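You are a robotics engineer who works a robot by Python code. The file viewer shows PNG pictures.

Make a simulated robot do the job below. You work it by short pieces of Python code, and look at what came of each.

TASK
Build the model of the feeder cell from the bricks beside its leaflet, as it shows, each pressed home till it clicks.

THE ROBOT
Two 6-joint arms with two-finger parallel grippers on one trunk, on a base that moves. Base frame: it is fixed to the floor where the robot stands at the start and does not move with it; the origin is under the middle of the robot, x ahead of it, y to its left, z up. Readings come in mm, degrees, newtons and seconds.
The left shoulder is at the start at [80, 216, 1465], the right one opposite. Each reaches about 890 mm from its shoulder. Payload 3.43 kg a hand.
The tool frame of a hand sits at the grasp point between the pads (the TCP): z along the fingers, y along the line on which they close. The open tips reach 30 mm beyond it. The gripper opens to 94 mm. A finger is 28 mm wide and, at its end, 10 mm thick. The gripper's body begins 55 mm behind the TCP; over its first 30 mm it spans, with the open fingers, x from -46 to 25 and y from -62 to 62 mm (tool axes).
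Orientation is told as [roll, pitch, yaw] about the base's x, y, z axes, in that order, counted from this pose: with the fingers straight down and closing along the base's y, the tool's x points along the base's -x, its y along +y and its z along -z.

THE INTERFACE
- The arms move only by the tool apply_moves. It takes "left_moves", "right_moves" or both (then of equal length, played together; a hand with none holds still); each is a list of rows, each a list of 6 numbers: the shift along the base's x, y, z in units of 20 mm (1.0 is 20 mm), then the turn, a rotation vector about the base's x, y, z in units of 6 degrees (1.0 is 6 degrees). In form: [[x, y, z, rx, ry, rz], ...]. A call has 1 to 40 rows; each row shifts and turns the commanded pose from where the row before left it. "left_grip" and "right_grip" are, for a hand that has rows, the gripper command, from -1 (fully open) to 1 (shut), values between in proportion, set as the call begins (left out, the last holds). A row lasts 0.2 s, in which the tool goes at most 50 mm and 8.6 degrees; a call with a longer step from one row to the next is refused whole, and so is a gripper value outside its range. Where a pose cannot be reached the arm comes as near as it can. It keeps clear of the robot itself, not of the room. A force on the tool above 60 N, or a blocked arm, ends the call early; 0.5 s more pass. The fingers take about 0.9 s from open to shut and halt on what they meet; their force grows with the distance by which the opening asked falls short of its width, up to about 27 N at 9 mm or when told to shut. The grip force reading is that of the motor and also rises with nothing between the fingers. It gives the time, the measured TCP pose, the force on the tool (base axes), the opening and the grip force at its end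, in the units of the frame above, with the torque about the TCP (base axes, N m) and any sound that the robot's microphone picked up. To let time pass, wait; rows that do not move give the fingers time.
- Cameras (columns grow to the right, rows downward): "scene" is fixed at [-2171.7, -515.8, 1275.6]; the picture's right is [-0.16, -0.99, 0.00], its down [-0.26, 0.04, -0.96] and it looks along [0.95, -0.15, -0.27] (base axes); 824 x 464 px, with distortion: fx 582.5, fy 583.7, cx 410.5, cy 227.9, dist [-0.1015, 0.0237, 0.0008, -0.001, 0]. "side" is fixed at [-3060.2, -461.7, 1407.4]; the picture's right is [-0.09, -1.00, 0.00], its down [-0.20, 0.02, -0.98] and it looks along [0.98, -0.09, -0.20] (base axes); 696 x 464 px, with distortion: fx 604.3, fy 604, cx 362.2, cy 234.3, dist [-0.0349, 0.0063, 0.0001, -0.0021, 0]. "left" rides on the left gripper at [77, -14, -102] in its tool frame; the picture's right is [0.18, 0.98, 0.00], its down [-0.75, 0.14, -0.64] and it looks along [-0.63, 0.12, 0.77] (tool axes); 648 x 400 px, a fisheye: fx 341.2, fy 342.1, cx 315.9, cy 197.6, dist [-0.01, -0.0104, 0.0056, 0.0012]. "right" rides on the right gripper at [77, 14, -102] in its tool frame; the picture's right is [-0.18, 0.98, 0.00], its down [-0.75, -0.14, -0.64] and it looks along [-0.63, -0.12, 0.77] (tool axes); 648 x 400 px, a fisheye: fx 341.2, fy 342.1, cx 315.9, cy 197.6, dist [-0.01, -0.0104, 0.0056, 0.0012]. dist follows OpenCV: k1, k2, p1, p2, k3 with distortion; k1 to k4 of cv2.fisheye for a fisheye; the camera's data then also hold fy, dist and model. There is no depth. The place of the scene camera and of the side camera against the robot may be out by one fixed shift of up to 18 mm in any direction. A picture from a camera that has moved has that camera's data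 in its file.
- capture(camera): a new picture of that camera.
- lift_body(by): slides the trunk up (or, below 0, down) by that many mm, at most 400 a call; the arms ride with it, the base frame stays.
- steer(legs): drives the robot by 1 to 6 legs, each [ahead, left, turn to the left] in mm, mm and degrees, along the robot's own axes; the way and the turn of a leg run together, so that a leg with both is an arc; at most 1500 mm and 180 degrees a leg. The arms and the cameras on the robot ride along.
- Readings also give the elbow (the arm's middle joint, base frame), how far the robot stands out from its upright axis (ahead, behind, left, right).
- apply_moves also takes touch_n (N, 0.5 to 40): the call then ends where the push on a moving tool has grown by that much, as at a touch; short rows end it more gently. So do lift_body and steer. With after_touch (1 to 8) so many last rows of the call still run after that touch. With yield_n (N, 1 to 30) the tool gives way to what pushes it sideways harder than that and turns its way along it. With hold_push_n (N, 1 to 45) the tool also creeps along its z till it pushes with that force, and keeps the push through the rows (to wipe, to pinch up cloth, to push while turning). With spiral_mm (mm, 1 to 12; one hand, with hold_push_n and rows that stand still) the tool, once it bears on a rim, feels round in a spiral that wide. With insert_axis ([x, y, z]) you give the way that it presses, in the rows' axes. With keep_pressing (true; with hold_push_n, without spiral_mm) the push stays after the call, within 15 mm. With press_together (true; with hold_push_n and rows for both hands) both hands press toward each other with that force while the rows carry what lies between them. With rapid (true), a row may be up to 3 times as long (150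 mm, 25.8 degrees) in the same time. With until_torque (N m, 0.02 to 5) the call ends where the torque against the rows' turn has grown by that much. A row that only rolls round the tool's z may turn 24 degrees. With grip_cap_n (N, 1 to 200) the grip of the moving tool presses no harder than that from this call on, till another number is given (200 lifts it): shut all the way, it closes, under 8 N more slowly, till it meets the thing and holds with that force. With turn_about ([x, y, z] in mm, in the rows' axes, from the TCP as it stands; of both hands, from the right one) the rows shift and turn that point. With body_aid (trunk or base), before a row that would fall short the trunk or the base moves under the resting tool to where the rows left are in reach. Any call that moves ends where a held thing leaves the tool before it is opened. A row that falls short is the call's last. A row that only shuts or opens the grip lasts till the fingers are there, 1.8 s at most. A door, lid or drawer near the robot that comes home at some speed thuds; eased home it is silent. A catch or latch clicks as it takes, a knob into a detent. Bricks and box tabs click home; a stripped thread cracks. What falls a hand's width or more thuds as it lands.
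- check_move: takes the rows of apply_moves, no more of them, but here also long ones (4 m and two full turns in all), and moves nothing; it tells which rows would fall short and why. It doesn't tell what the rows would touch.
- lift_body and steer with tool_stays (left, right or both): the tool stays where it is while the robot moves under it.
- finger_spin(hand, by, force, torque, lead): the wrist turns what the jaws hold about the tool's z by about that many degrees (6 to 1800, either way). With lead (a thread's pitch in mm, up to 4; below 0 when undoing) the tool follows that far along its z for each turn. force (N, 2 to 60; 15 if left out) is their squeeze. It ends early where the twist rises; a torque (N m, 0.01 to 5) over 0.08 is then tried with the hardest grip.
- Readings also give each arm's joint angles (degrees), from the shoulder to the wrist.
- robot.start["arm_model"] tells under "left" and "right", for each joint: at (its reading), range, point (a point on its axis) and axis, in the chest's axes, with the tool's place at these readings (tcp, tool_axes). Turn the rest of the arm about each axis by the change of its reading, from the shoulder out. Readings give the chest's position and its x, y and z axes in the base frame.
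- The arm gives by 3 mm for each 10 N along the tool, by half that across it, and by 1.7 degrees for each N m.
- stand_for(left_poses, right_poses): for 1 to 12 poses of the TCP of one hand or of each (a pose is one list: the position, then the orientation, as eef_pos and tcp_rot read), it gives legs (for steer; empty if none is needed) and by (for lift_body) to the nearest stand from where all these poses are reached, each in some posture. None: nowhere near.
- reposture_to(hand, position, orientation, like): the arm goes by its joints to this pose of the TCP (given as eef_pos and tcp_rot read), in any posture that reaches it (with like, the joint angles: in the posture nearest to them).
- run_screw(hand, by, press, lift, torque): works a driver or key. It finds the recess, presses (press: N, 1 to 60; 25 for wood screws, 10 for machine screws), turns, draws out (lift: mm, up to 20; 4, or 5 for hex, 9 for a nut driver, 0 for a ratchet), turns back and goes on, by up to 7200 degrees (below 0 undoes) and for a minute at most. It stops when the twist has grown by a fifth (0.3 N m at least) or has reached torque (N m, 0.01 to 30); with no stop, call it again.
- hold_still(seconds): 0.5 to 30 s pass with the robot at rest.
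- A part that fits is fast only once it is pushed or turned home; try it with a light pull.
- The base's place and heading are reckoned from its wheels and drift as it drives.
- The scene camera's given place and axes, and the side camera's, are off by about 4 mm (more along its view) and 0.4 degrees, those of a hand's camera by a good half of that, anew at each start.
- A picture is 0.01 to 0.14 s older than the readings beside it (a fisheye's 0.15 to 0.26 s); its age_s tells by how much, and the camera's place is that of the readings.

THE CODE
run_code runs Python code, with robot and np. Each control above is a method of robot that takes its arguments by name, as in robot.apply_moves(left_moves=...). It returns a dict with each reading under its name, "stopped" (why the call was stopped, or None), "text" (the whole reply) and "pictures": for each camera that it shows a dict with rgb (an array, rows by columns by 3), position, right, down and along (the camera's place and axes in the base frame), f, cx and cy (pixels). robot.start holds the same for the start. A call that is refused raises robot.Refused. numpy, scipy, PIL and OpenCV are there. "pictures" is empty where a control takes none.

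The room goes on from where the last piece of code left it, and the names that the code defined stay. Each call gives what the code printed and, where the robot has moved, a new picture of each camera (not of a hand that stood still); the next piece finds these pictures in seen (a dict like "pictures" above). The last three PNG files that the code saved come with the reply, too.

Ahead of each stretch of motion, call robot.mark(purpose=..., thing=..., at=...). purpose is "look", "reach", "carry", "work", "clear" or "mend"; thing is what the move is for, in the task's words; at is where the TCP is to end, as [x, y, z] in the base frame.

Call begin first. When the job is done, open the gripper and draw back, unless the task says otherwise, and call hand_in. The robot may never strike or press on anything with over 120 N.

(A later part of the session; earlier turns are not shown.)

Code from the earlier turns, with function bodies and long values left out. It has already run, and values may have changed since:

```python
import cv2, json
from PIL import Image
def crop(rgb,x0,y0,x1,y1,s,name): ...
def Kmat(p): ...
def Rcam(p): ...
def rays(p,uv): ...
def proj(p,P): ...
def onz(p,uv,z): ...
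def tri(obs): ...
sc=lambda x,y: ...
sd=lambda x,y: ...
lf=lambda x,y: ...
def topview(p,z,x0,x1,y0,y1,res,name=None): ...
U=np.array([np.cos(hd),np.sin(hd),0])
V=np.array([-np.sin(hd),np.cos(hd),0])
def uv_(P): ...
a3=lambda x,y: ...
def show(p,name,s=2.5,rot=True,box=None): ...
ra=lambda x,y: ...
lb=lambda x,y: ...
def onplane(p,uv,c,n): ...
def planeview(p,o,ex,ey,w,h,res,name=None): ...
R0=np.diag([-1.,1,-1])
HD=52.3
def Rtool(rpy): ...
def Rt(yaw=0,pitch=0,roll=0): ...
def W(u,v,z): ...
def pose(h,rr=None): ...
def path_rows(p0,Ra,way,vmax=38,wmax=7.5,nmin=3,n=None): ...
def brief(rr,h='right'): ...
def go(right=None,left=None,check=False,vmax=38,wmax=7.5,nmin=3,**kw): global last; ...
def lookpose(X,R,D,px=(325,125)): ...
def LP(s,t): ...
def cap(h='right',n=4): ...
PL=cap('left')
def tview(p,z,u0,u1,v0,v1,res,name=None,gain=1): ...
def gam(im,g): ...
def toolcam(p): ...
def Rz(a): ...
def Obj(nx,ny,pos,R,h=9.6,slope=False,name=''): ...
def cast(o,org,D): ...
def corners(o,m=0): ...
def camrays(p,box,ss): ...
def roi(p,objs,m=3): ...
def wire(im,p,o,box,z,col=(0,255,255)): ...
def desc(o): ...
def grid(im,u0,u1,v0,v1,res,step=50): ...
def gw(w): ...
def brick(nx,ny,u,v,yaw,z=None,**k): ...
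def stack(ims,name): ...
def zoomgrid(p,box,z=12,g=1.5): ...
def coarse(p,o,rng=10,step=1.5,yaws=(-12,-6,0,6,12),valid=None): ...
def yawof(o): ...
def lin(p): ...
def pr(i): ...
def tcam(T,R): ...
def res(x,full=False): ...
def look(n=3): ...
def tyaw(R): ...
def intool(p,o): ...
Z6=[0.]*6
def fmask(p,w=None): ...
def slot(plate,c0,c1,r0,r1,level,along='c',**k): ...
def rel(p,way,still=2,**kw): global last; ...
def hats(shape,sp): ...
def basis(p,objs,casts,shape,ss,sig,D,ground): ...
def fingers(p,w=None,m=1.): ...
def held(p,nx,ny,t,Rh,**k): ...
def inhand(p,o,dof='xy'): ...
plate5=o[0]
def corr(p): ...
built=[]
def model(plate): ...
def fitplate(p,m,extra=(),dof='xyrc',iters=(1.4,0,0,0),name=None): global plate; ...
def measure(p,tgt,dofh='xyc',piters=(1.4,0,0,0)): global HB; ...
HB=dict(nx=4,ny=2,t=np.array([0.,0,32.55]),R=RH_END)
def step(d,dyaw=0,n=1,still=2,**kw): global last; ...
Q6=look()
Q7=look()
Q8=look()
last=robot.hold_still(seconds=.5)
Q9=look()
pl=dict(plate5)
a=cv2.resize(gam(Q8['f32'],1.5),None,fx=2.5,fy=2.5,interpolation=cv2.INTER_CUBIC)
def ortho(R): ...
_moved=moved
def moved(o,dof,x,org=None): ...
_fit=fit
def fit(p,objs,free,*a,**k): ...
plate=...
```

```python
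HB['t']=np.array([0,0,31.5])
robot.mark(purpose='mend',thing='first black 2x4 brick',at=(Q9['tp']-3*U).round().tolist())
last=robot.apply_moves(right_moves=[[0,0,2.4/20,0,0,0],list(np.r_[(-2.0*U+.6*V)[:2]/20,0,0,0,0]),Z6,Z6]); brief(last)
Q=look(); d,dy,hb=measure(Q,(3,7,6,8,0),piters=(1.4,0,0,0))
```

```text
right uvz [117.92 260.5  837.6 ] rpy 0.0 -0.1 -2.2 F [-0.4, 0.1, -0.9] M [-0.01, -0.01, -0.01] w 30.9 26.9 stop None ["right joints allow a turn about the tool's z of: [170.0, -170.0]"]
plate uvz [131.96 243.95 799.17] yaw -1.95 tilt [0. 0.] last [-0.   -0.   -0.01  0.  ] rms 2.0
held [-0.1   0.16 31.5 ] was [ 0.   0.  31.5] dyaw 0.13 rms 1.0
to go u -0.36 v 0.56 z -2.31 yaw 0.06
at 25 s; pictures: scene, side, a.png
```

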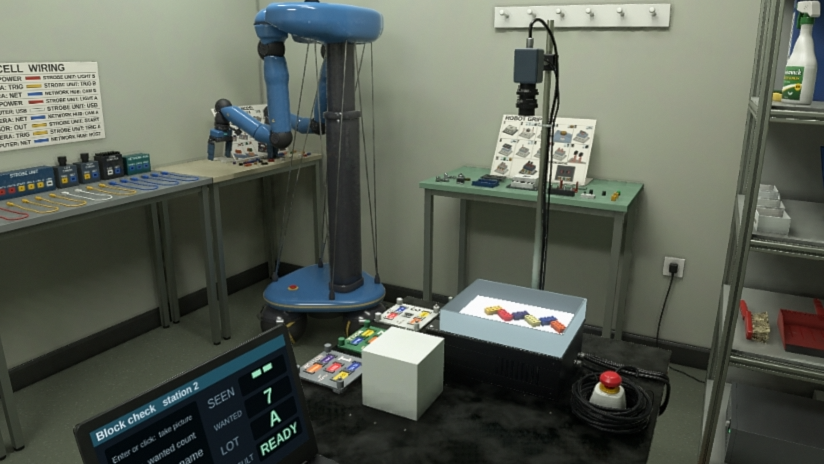

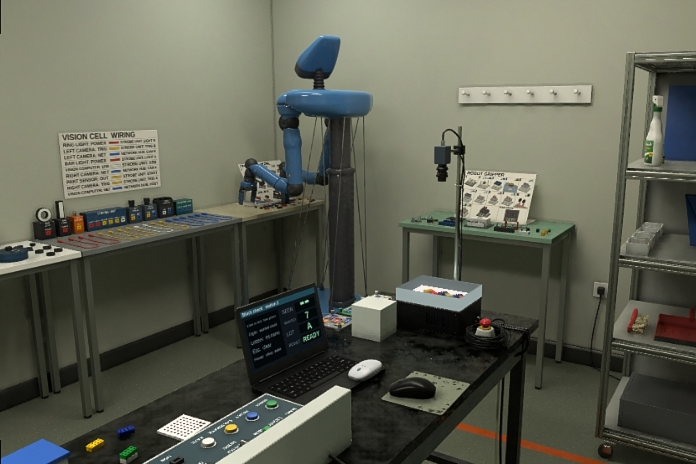

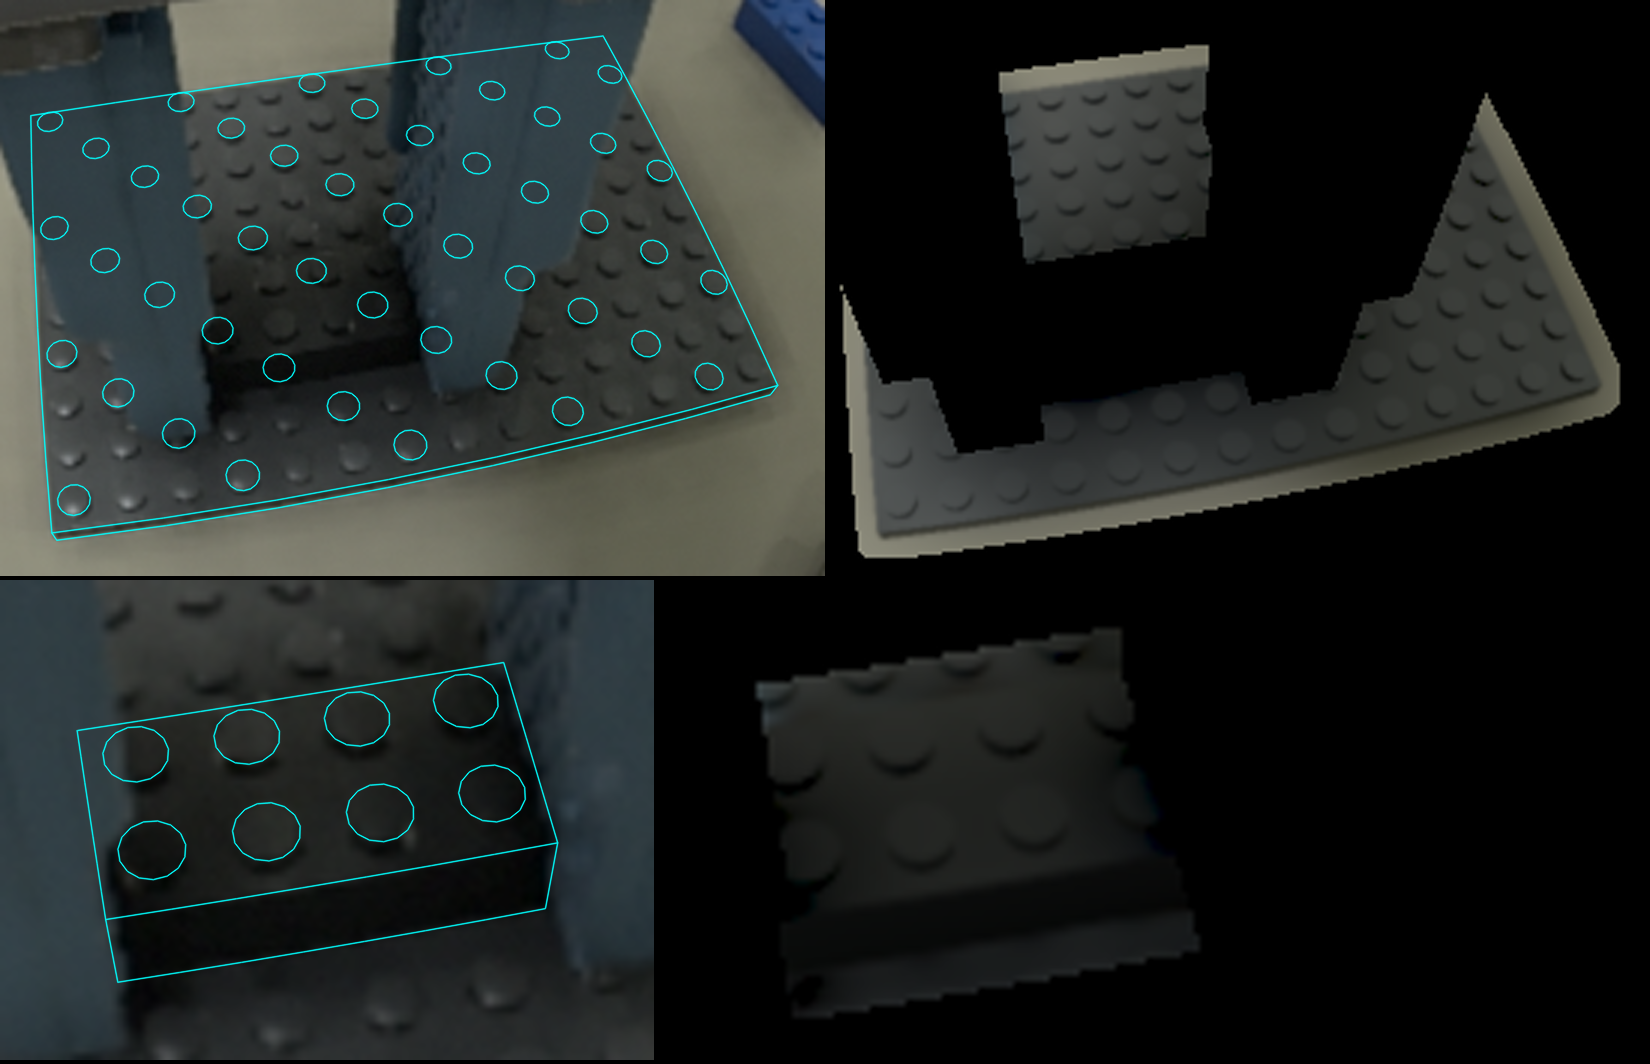

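```python
robot.mark(purpose='work',thing='first black 2x4 brick',at=(Q['tp']+d).round().tolist())
step([d[0],d[1],0],0,still=1)
last=robot.apply_moves(right_moves=[Z6]*2,hold_push_n=30,spiral_mm=1.5); brief(last); print(last['time'])
last=robot.hold_still(seconds=.5); brief(last)
Q=look(); d,dy,hb=measure(Q,(3,7,6,8,0),piters=(1.4,0,0,0))
```

```text
right uvz [117.79 261.15 839.2 ] rpy 0.0 -0.1 -2.2 F [0.5, 0.3, -0.2] M [0.0, -0.01, -0.02] w 30.9 26.8 stop None ["right joints allow a turn about the tool's z of: [170.0, -170.0]"]
right uvz [117.28 260.51 836.  ] rpy 0.1 -0.6 -2.9 F [-0.1, 2.8, 6.0] M [-0.01, 0.03, 0.0] w 30.9 27.7 stop None ["right joints allow a turn about the tool's z of: [170.0, -170.0]", 'the right tool went since the first touch: [1.4, -0.6, -0.6]']
42.3
right uvz [117.04 260.32 836.  ] rpy 0.0 -0.7 -3.0 F [-0.7, 1.5, 5.6] M [-0.02, -0.04, 0.01] w 30.9 27.3 stop None []
plate uvz [132.88 243.26 798.62] yaw -3.04 tilt [0. 0.] last [ 0.12  0.03 -0.11 -0.12] rms 3.2
held [-0.02  0.18 31.5 ] was [ 0.   0.  31.5] dyaw 0.28 rms 1.1
to go u -0.46 v 0.47 z -3.39 yaw -0.42
at 43 s; pictures: scene, side, a.png
```

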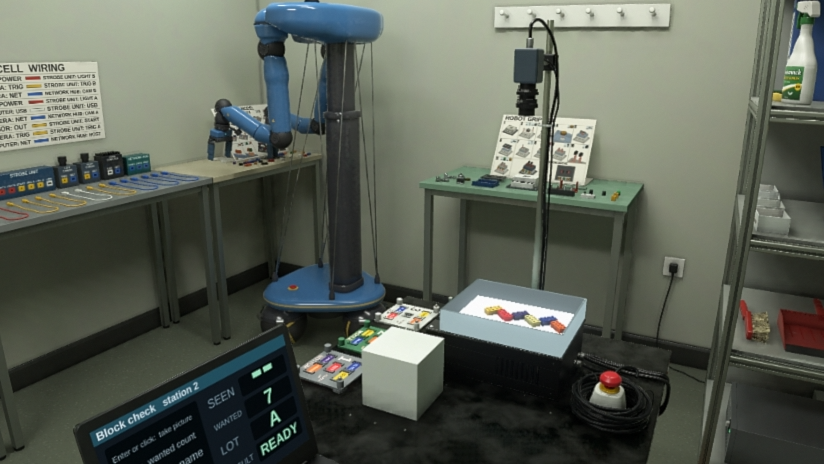

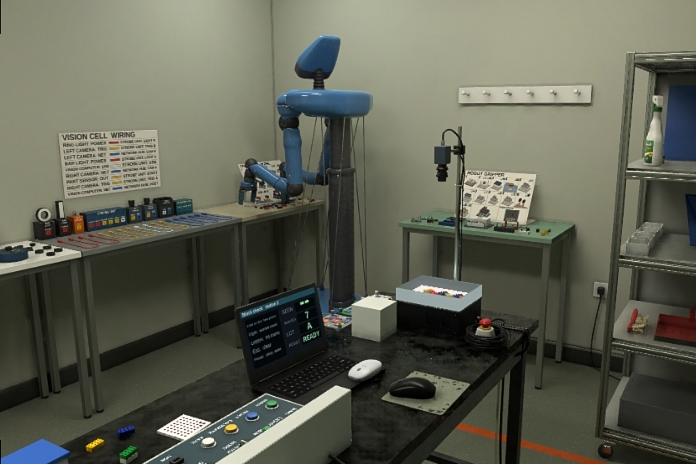

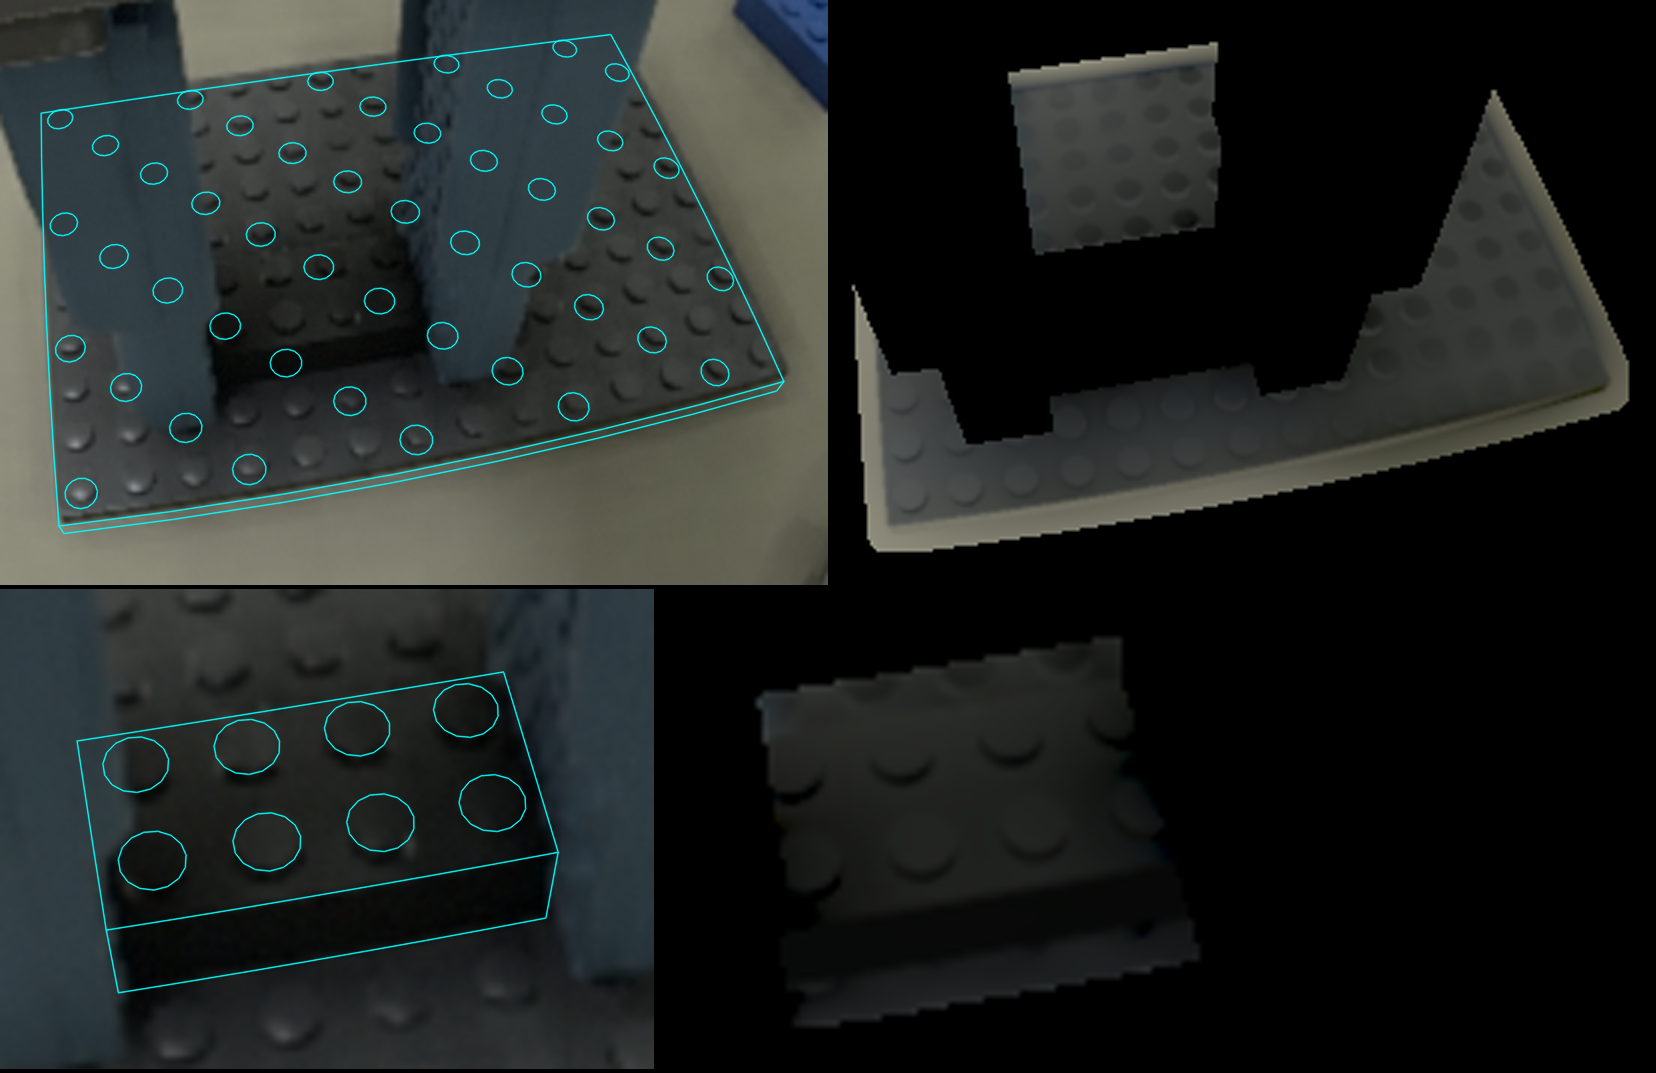

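```python
print(last['text'][-400:])
m=fmask(Q); best=None
for du in (1,2.5):
    plate=dict(pl); plate['pos']=W(132.1+du,243.8,800.3)
    i=fitplate(Q,m,[hb],iters=(2.5,2,1.4,1,0,0))
    if best is None or i['rms']<best[0]: best=(i['rms'],plate)
plate=best[1]; d,dy,hb=measure(Q,(3,7,6,8,0),piters=(0,0))
o,i=fit(Q,[plate,dict(hb,mask=True)],[0],'xyrabc',valid=m,iters=(0,0,0),ss=2); print('   6dof',desc(o[0]), 'gap',(hb['pos']-o[0]['pos'])@o[0]['R'])
o2,i=fit(Q,[plate,hb],[1],'xyrabc',valid=m,iters=(0,0,0,0)); print('   held 6dof',desc(o2[1]),pr(i))
```

```text
gripper_width: 30.9
right_grasp_force: 27.3
right_joint angles: [0.1, 7.4, 0.0, 98.5, 0.1, -105.2, 2.4]
right_elbow: [770.1, -586.7, 991.6]
trunk travel left (down, up): [-676.0, 164.0]
robot x, y, heading: [498.8, -582.7, 51.8]
stands out: [527.0, 411.0, 366.0, 377.0]
chest position: [498.1, -583.3, 1344.8]
chest axes: [[0.6182, 0.7861, 0.0002], [-0.7861, 0.6182, -0.0005], [-0.0005, 0.0001, 1.0]]
plate uvz [133.39 242.79 800.93] yaw -2.94 tilt [0. 0.] last [ 0.01  0.   -0.   -0.  ] rms 1.9
plate uvz [133.39 242.79 800.93] yaw -2.94 tilt [0. 0.] last [ 0.    0.   -0.01 -0.  ] rms 2.0
plate uvz [133.39 242.79 800.94] yaw -2.94 tilt [0. 0.] last [ 0.    0.   -0.01 -0.  ] rms 1.9
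held [-0.06  0.16 31.5 ] was [ 0.   0.  31.5] dyaw 0.11 rms 1.0
to go u -0.01 v -0.01 z -1.07 yaw -0.16
   6dof uvz [133.34 242.8  800.99] yaw -2.91 tilt [ 0.14 -0.1 ] gap [-16.02 -15.94   4.15]
   held 6dof uvz [118.03 259.07 805.07] yaw -3.89 tilt [0.9  2.92] {'tot': array([ 0.22, -0.54,  0.17, -3.12, -1.37, -1.14]), 'last': array([ 0.01, -0.05, -0.03, -0.26, -0.01, -0.14]), 'sd': array([0.11, 0.1 , 0.31, 0.64, 0.72, 0.43]), 'rms': np.float64(0.98)}
at 43 s; pictures: a.png
```

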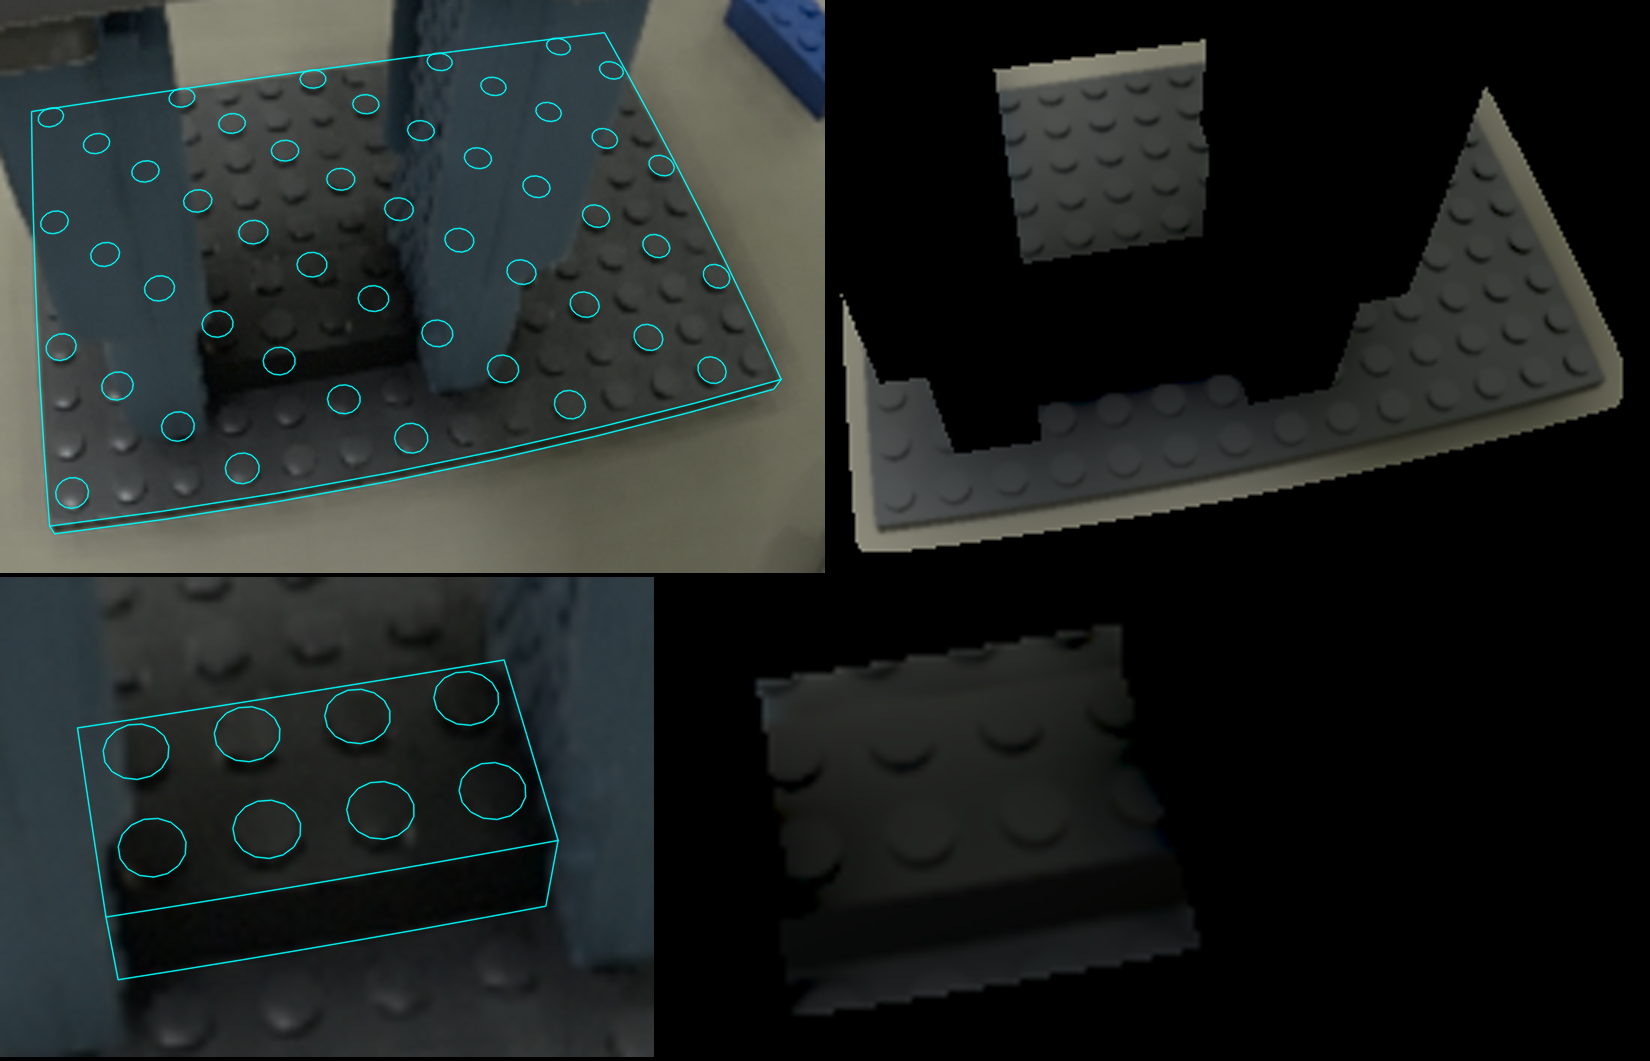

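```python
last=robot.apply_moves(right_moves=[Z6]*5,hold_push_n=30); brief(last); print(last['time'])
last=robot.hold_still(seconds=.5); brief(last)
Q=look(); d,dy,hb=measure(Q,(3,7,6,8,0),piters=(2,1.4,0,0,0))
```

```text
right uvz [116.57 259.96 834.7 ] rpy 0.0 -0.7 -2.6 F [-1.0, -1.5, 28.5] M [0.0, 0.12, -0.16] w 30.9 27.3 stop None ["right joints allow a turn about the tool's z of: [170.0, -170.0]", 'heard: click']
44.1
right uvz [116.57 259.96 834.7 ] rpy 0.0 -0.7 -2.6 F [-0.8, -0.7, 28.9] M [-0.01, 0.14, -0.15] w 30.9 26.8 stop None []
plate uvz [133.82 243.35 800.98] yaw -3.10 tilt [0. 0.] last [ 0.01  0.01 -0.    0.  ] rms 1.9
held [-0.05  0.19 31.5 ] was [ 0.   0.  31.5] dyaw 0.04 rms 1.0
to go u -0.02 v -0.02 z -0.14 yaw -0.40
at 45 s; pictures: scene, side, a.png
```

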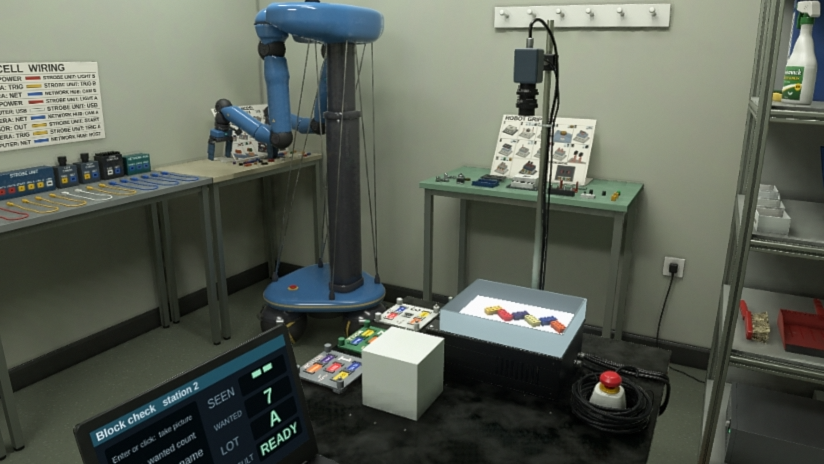

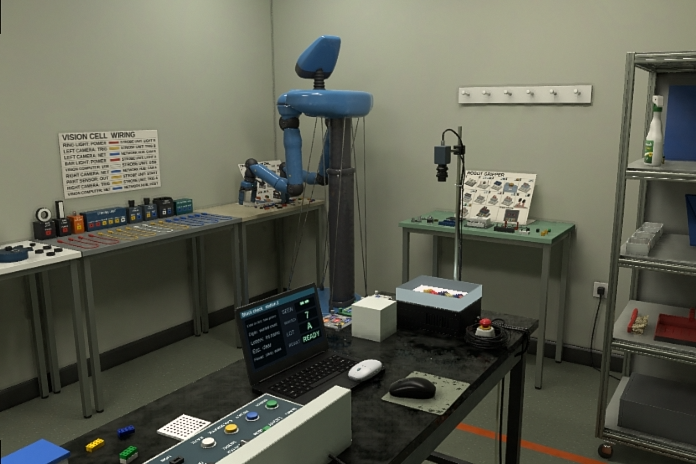

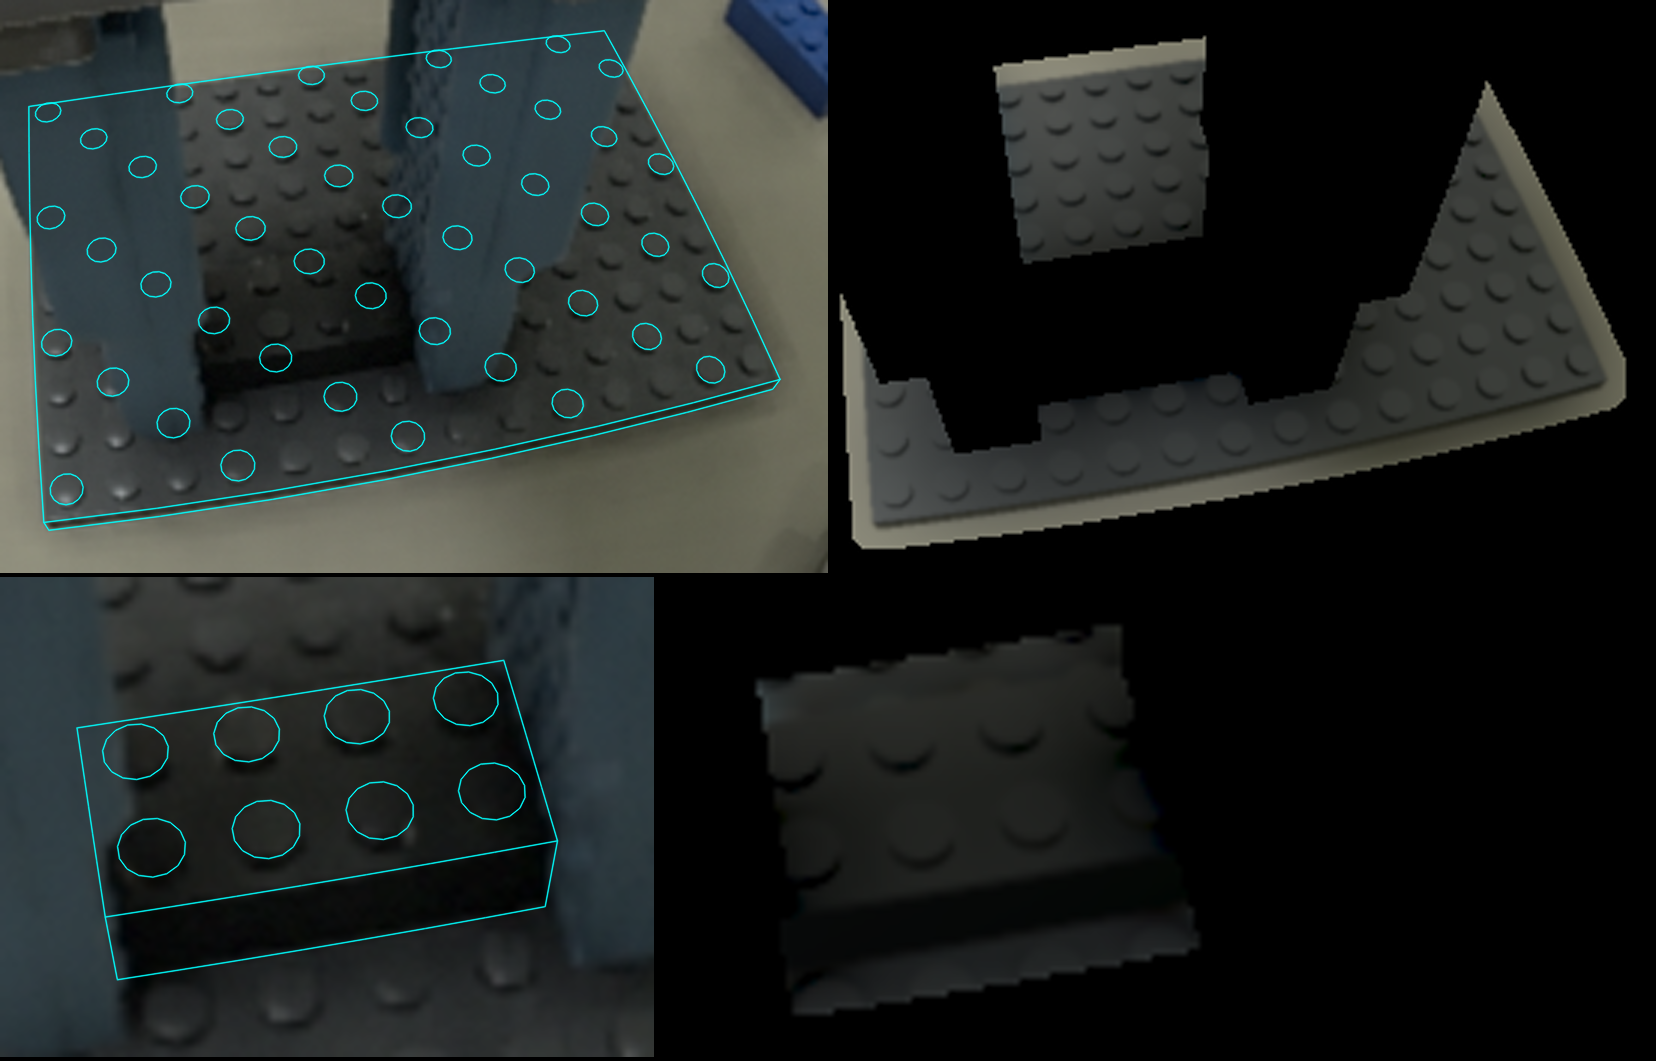

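```python
last=robot.apply_moves(right_moves=[Z6]*4,hold_push_n=2); brief(last); print(last['time'])
step([0,0,3.0],n=1)
Q=look(); m=fmask(Q); d,dy,hb=measure(Q,(3,7,6,8,0),piters=(3,2,1.4,0,0,0))
```

```text
right uvz [116.65 259.52 834.7 ] rpy 0.0 -0.2 -2.4 F [0.4, 1.3, 1.8] M [0.1, -0.03, 0.0] w 30.9 26.7 stop None ["right joints allow a turn about the tool's z of: [170.0, -170.0]"]
45.6
right uvz [115.92 258.83 836.9 ] rpy 0.0 -0.1 -2.4 F [-0.8, 0.3, 1.4] M [0.04, 0.03, 0.0] w 30.9 27.1 stop None ["right joints allow a turn about the tool's z of: [170.0, -170.0]"]
plate uvz [131.4  242.47 802.81] yaw -2.58 tilt [0. 0.] last [ 0. -0. -0. -0.] rms 2.0
held [-0.07  0.18 31.5 ] was [ 0.   0.  31.5] dyaw 0.19 rms 0.9
to go u 0.03 v -0.03 z -0.24 yaw -0.46
at 46 s; pictures: scene, side, a.png
```

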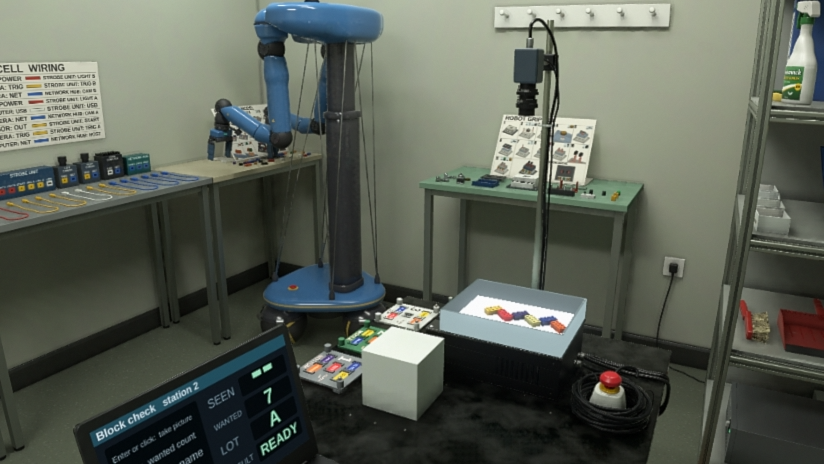

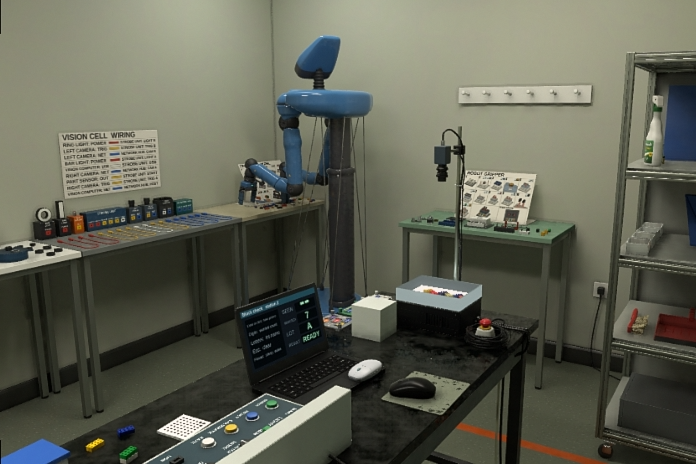

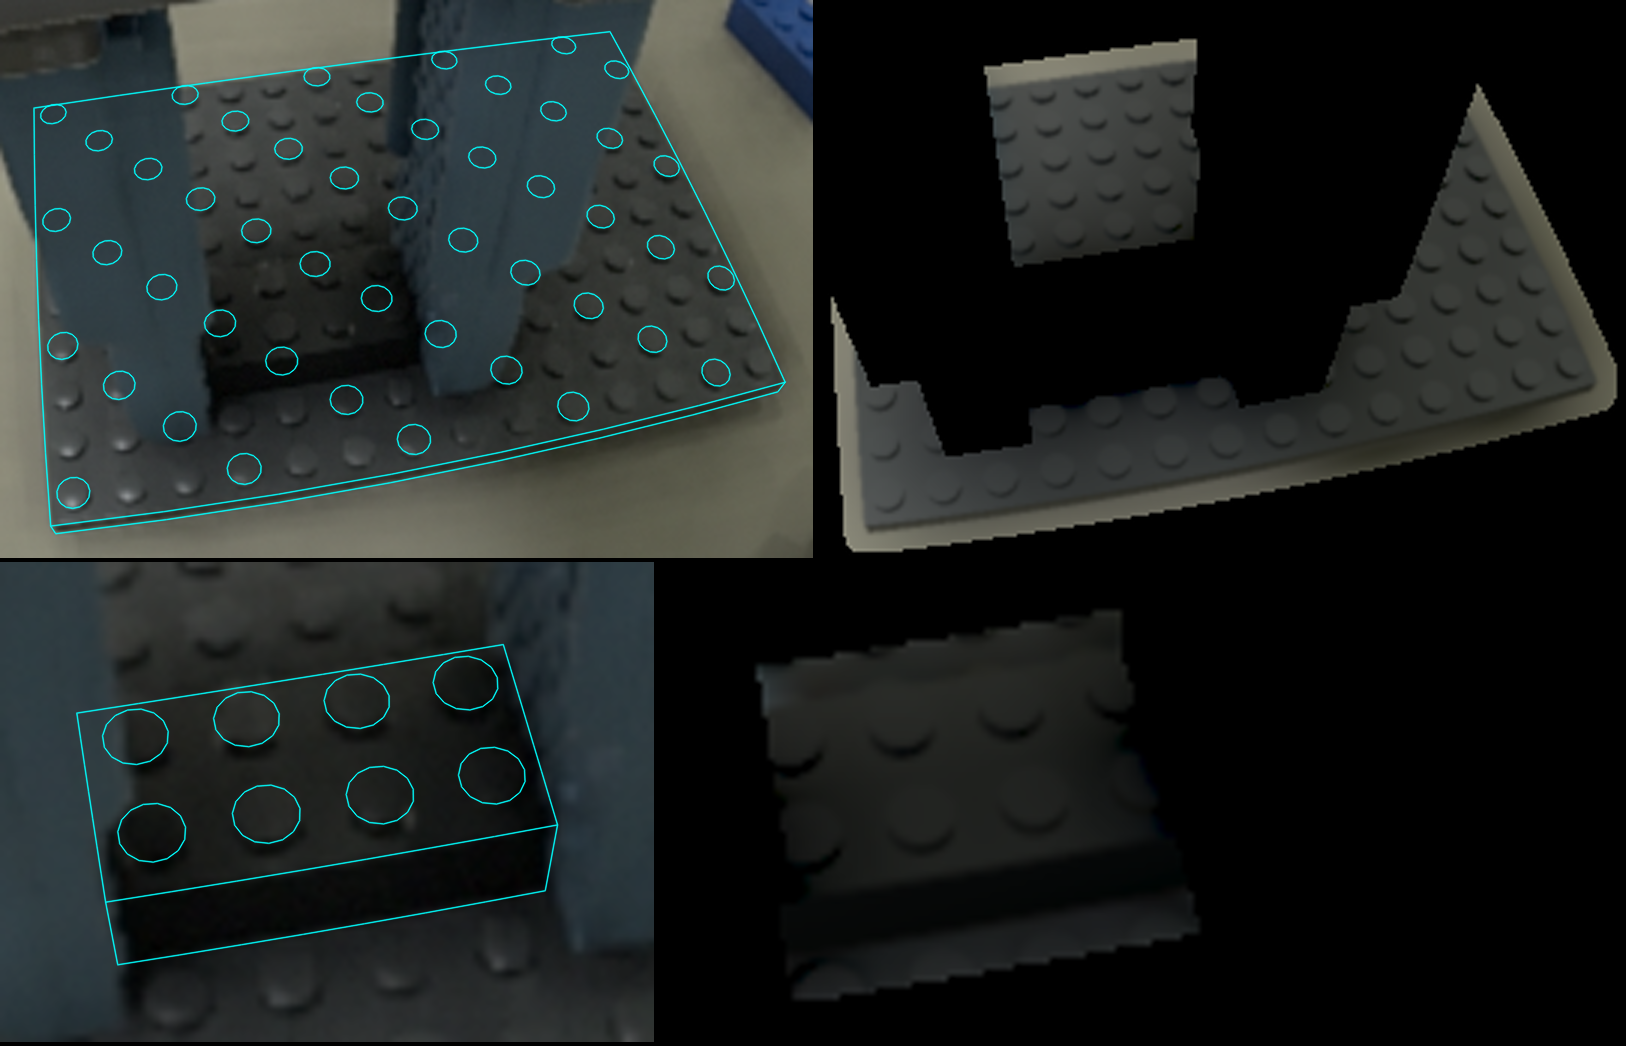

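```python
dT=np.array([-1.7,-.37,1.65]); TZ=799.45
built.append((3,7,6,8,0,{}))
# left camera's offset from bricks seen by both
Qc=look(); m=fmask(Qc); PLc=dict(PL)
for nm,(u,v,yw) in dict(black22=(92,381,0),yellow=(76,436,40)).items():
    o,i=fit(Qc,[coarse(Qc,brick(2,2,u,v,yw),9,valid=m)],[0],'xyc',valid=m); print(nm,desc(o[0]),round(i['rms'],1))
robot.mark(purpose='clear',thing='first black 2x4 brick',at=(Qc['tp']+[0,0,20]).round().tolist())
step([0,0,-2.4],still=0)
last=robot.apply_moves(right_moves=[Z6],right_grip=gw(46)); brief(last)
```

```text
black22 uvz [ 91.35 387.2  799.45] yaw 3.76 tilt [0. 0.] 2.3
yellow uvz [ 76.01 443.63 799.45] yaw 43.71 tilt [0. 0.] 4.6
right uvz [116.07 258.31 834.3 ] rpy 0.0 -0.2 -2.4 F [-0.1, -0.3, -0.7] M [0.01, -0.01, -0.01] w 30.9 26.7 stop None ["right joints allow a turn about the tool's z of: [170.0, -170.0]"]
right uvz [115.67 258.5  834.  ] rpy 0.0 -0.2 -2.4 F [-0.3, 0.4, -0.1] M [-0.01, 0.02, 0.01] w 45.7 0.2 stop None ["right joints allow a turn about the tool's z of: [170.0, -170.0]"]
at 48 s; pictures: scene, right, side
```

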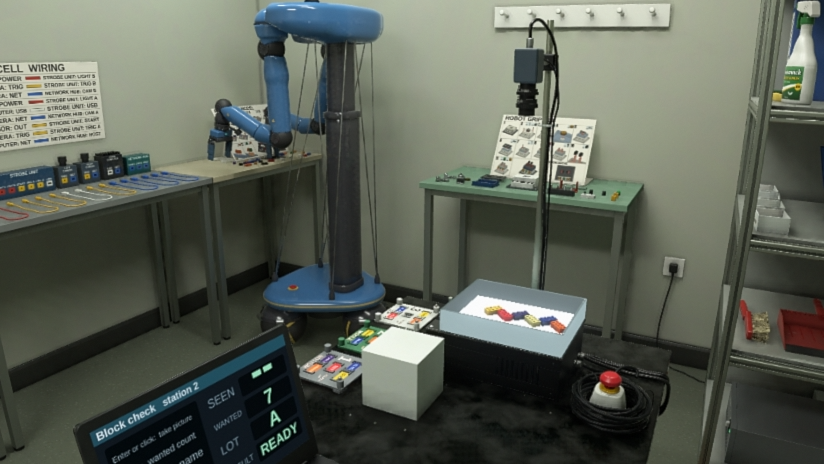

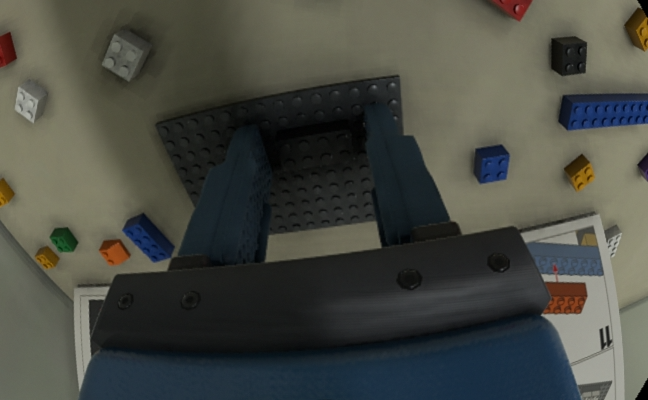

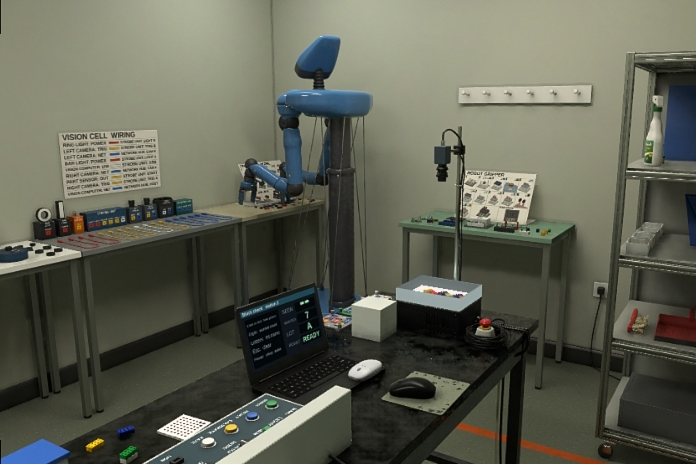

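```python
def now():
    p,R=pose('right'); return dict(tp=p,tR=R)
def topz(): return TZ+3.2+9.6*(max([s[4] for s in built])+1)+1.7
def reach(b,tyw,thing,width,xoff=0,up=None,hov=21,pitch=0,via=None):
    p=now(); R=Rt(tyw,pitch); G=b['pos']+[0,0,32.8]-Rt(tyw)[:,0]*xoff; H=G+[0,0,hov]
    zc=max(topz()+30+14,p['tp'][2]+18) if up is None else up
    robot.mark(purpose='reach',thing=thing,at=G.round().tolist())
    way=[(np.r_[p['tp'][:2],zc+8],p['tR'])]+(via or [])+[(np.r_[H[:2],max(zc,H[2]+10)],R),(H,R)]
    rel(p,way,vmax=34,right_grip=gw(width))
def findb(b,rng=7,name='a.png'):
    global Qh
    Qh=look(); m=fmask(Qh); b=coarse(Qh,b,rng,valid=m)
    o,i=fit(Qh,[b],[0],'xyc',valid=m,iters=(1.4,1,0)); o2,i=fit(Qh,o,[0],'xyrc',valid=m,iters=(0,0,0),name=name,zoom=6)
    print('brick',desc(o[0]),'| free depth',desc(o2[0]),'rms %.1f'%i['rms'],'tp',uv_(Qh['tp'])[0])
    return o[0]
b=brick(4,2,29,431,-17)
reach(b,-17,'second black 2x4 brick',48,xoff=-7)
b=findb(b)
```

```text
right uvz [ 23.11 434.18 853.3 ] rpy 0.0 -0.1 -16.7 F [0.5, 1.0, -0.8] M [-0.01, -0.01, 0.02] w 47.8 0.0 stop None ["right joints allow a turn about the tool's z of: [120.0, -210.0]"]
brick uvz [ 27.09 428.45 799.45] yaw -18.95 tilt [0. 0.] | free depth uvz [ 27.13 428.43 799.35] yaw -18.96 tilt [0. 0.] rms 1.6 tp [ 23.71 433.05 853.86]
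at 50 s; pictures: scene, right, side, a.png
```

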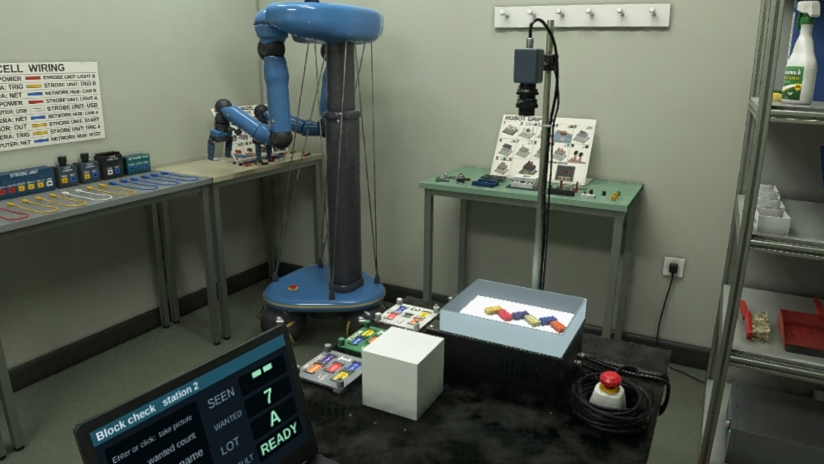

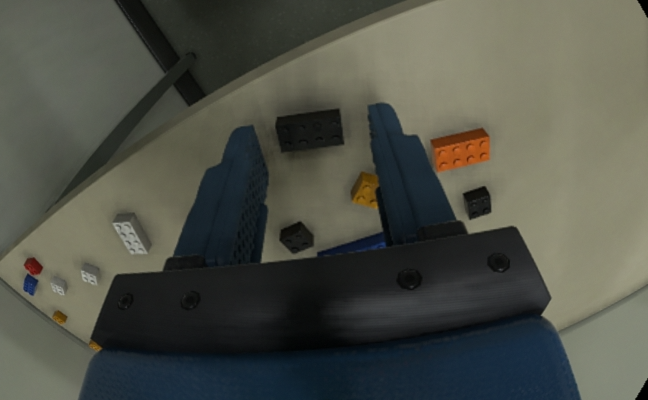

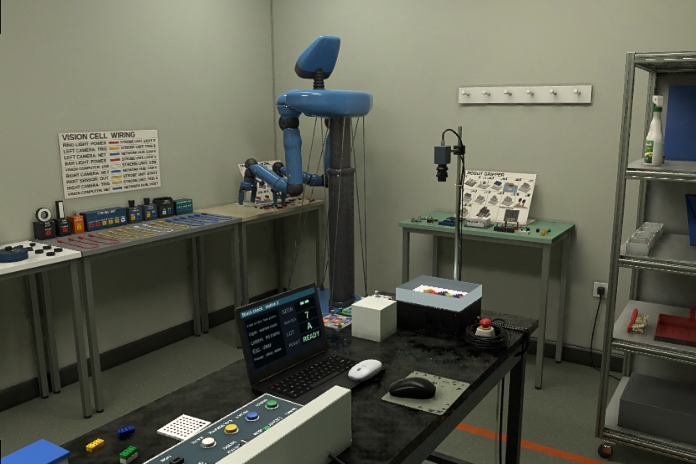

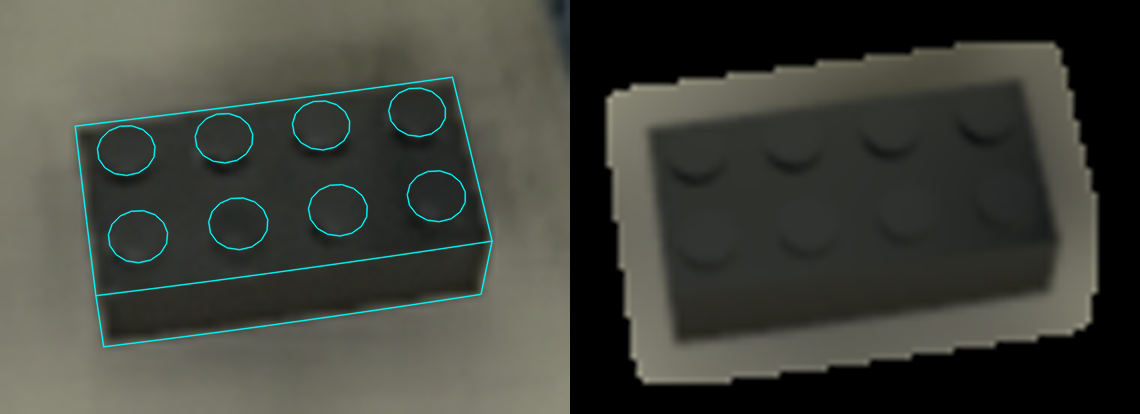

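```python
def grasp(b,tyw,xoff=0,tip=2.9,pitch=0,name='b.png'):
    global last,HB,Qg
    R=Rt(tyw,pitch); G=b['pos']+[0,0,30+tip]-Rt(tyw)[:,0]*xoff
    p=dict(Qh); zoff=(pose('right')[0][2]-Qh['tp'][2])/2; G=G-[0,0,zoff]
    rel(p,[(G+[0,0,10],R),(G,R)],vmax=12,still=1); z1=pose('right')[0][2]
    last=robot.apply_moves(right_moves=[Z6,Z6],right_grip=1.); brief(last); z2=pose('right')[0][2]
    Qg=look(); m=fmask(Qg); zs=[z1,z2,Qg['tp'][2]]
    Rh=Qg['tR'].T@b['R']; 
    k=np.round(np.degrees(np.arctan2((R0.T@Rh)[1,0],(R0.T@Rh)[0,0]))/90)*90; Rh=R0@Rz(k)
    h=np.mean(zs)-TZ; hb=held(Qg,b['nx'],b['ny'],[xoff,0,h],Rh,slope=b['slope'])
    o,i=fit(Qg,[hb],[0],'xyc',valid=m,iters=(2,1.4,1,0,0),name=name,zoom=6); t=intool(Qg,o[0])[0]
    o2,i2=fit(Qg,o,[0],'xyrc',valid=m,iters=(0,0,0)); 
    print('heights',np.array(zs)-TZ,'in hand',t,'dyaw %.2f'%i['tot'][2],'free depth',intool(Qg,o2[0])[0],'sd %.2f'%i2['sd'][2],'rms %.1f'%i['rms'])
    HB=dict(nx=b['nx'],ny=b['ny'],t=t,R=Rh,slope=b['slope'])
grasp(b,yawof(b),xoff=-7.3)
```

```text
right uvz [ 19.89 431.31 832.9 ] rpy 0.3 0.3 -18.9 F [0.4, 0.0, 0.9] M [-0.03, -0.02, 0.05] w 47.8 0.1 stop None ["right joints allow a turn about the tool's z of: [120.0, -220.0]"]
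right uvz [ 20.03 431.3  832.7 ] rpy 0.3 0.3 -18.9 F [0.8, 0.2, 0.5] M [0.02, -0.03, -0.03] w 30.7 26.8 stop None ["right joints allow a turn about the tool's z of: [120.0, -220.0]"]
heights [33.45 33.25 33.13] in hand [-7.7  -0.12 33.28] dyaw -0.18 free depth [-7.82 -0.13 33.47] sd 0.24 rms 1.3
at 52 s; pictures: scene, right, side, b.png
```

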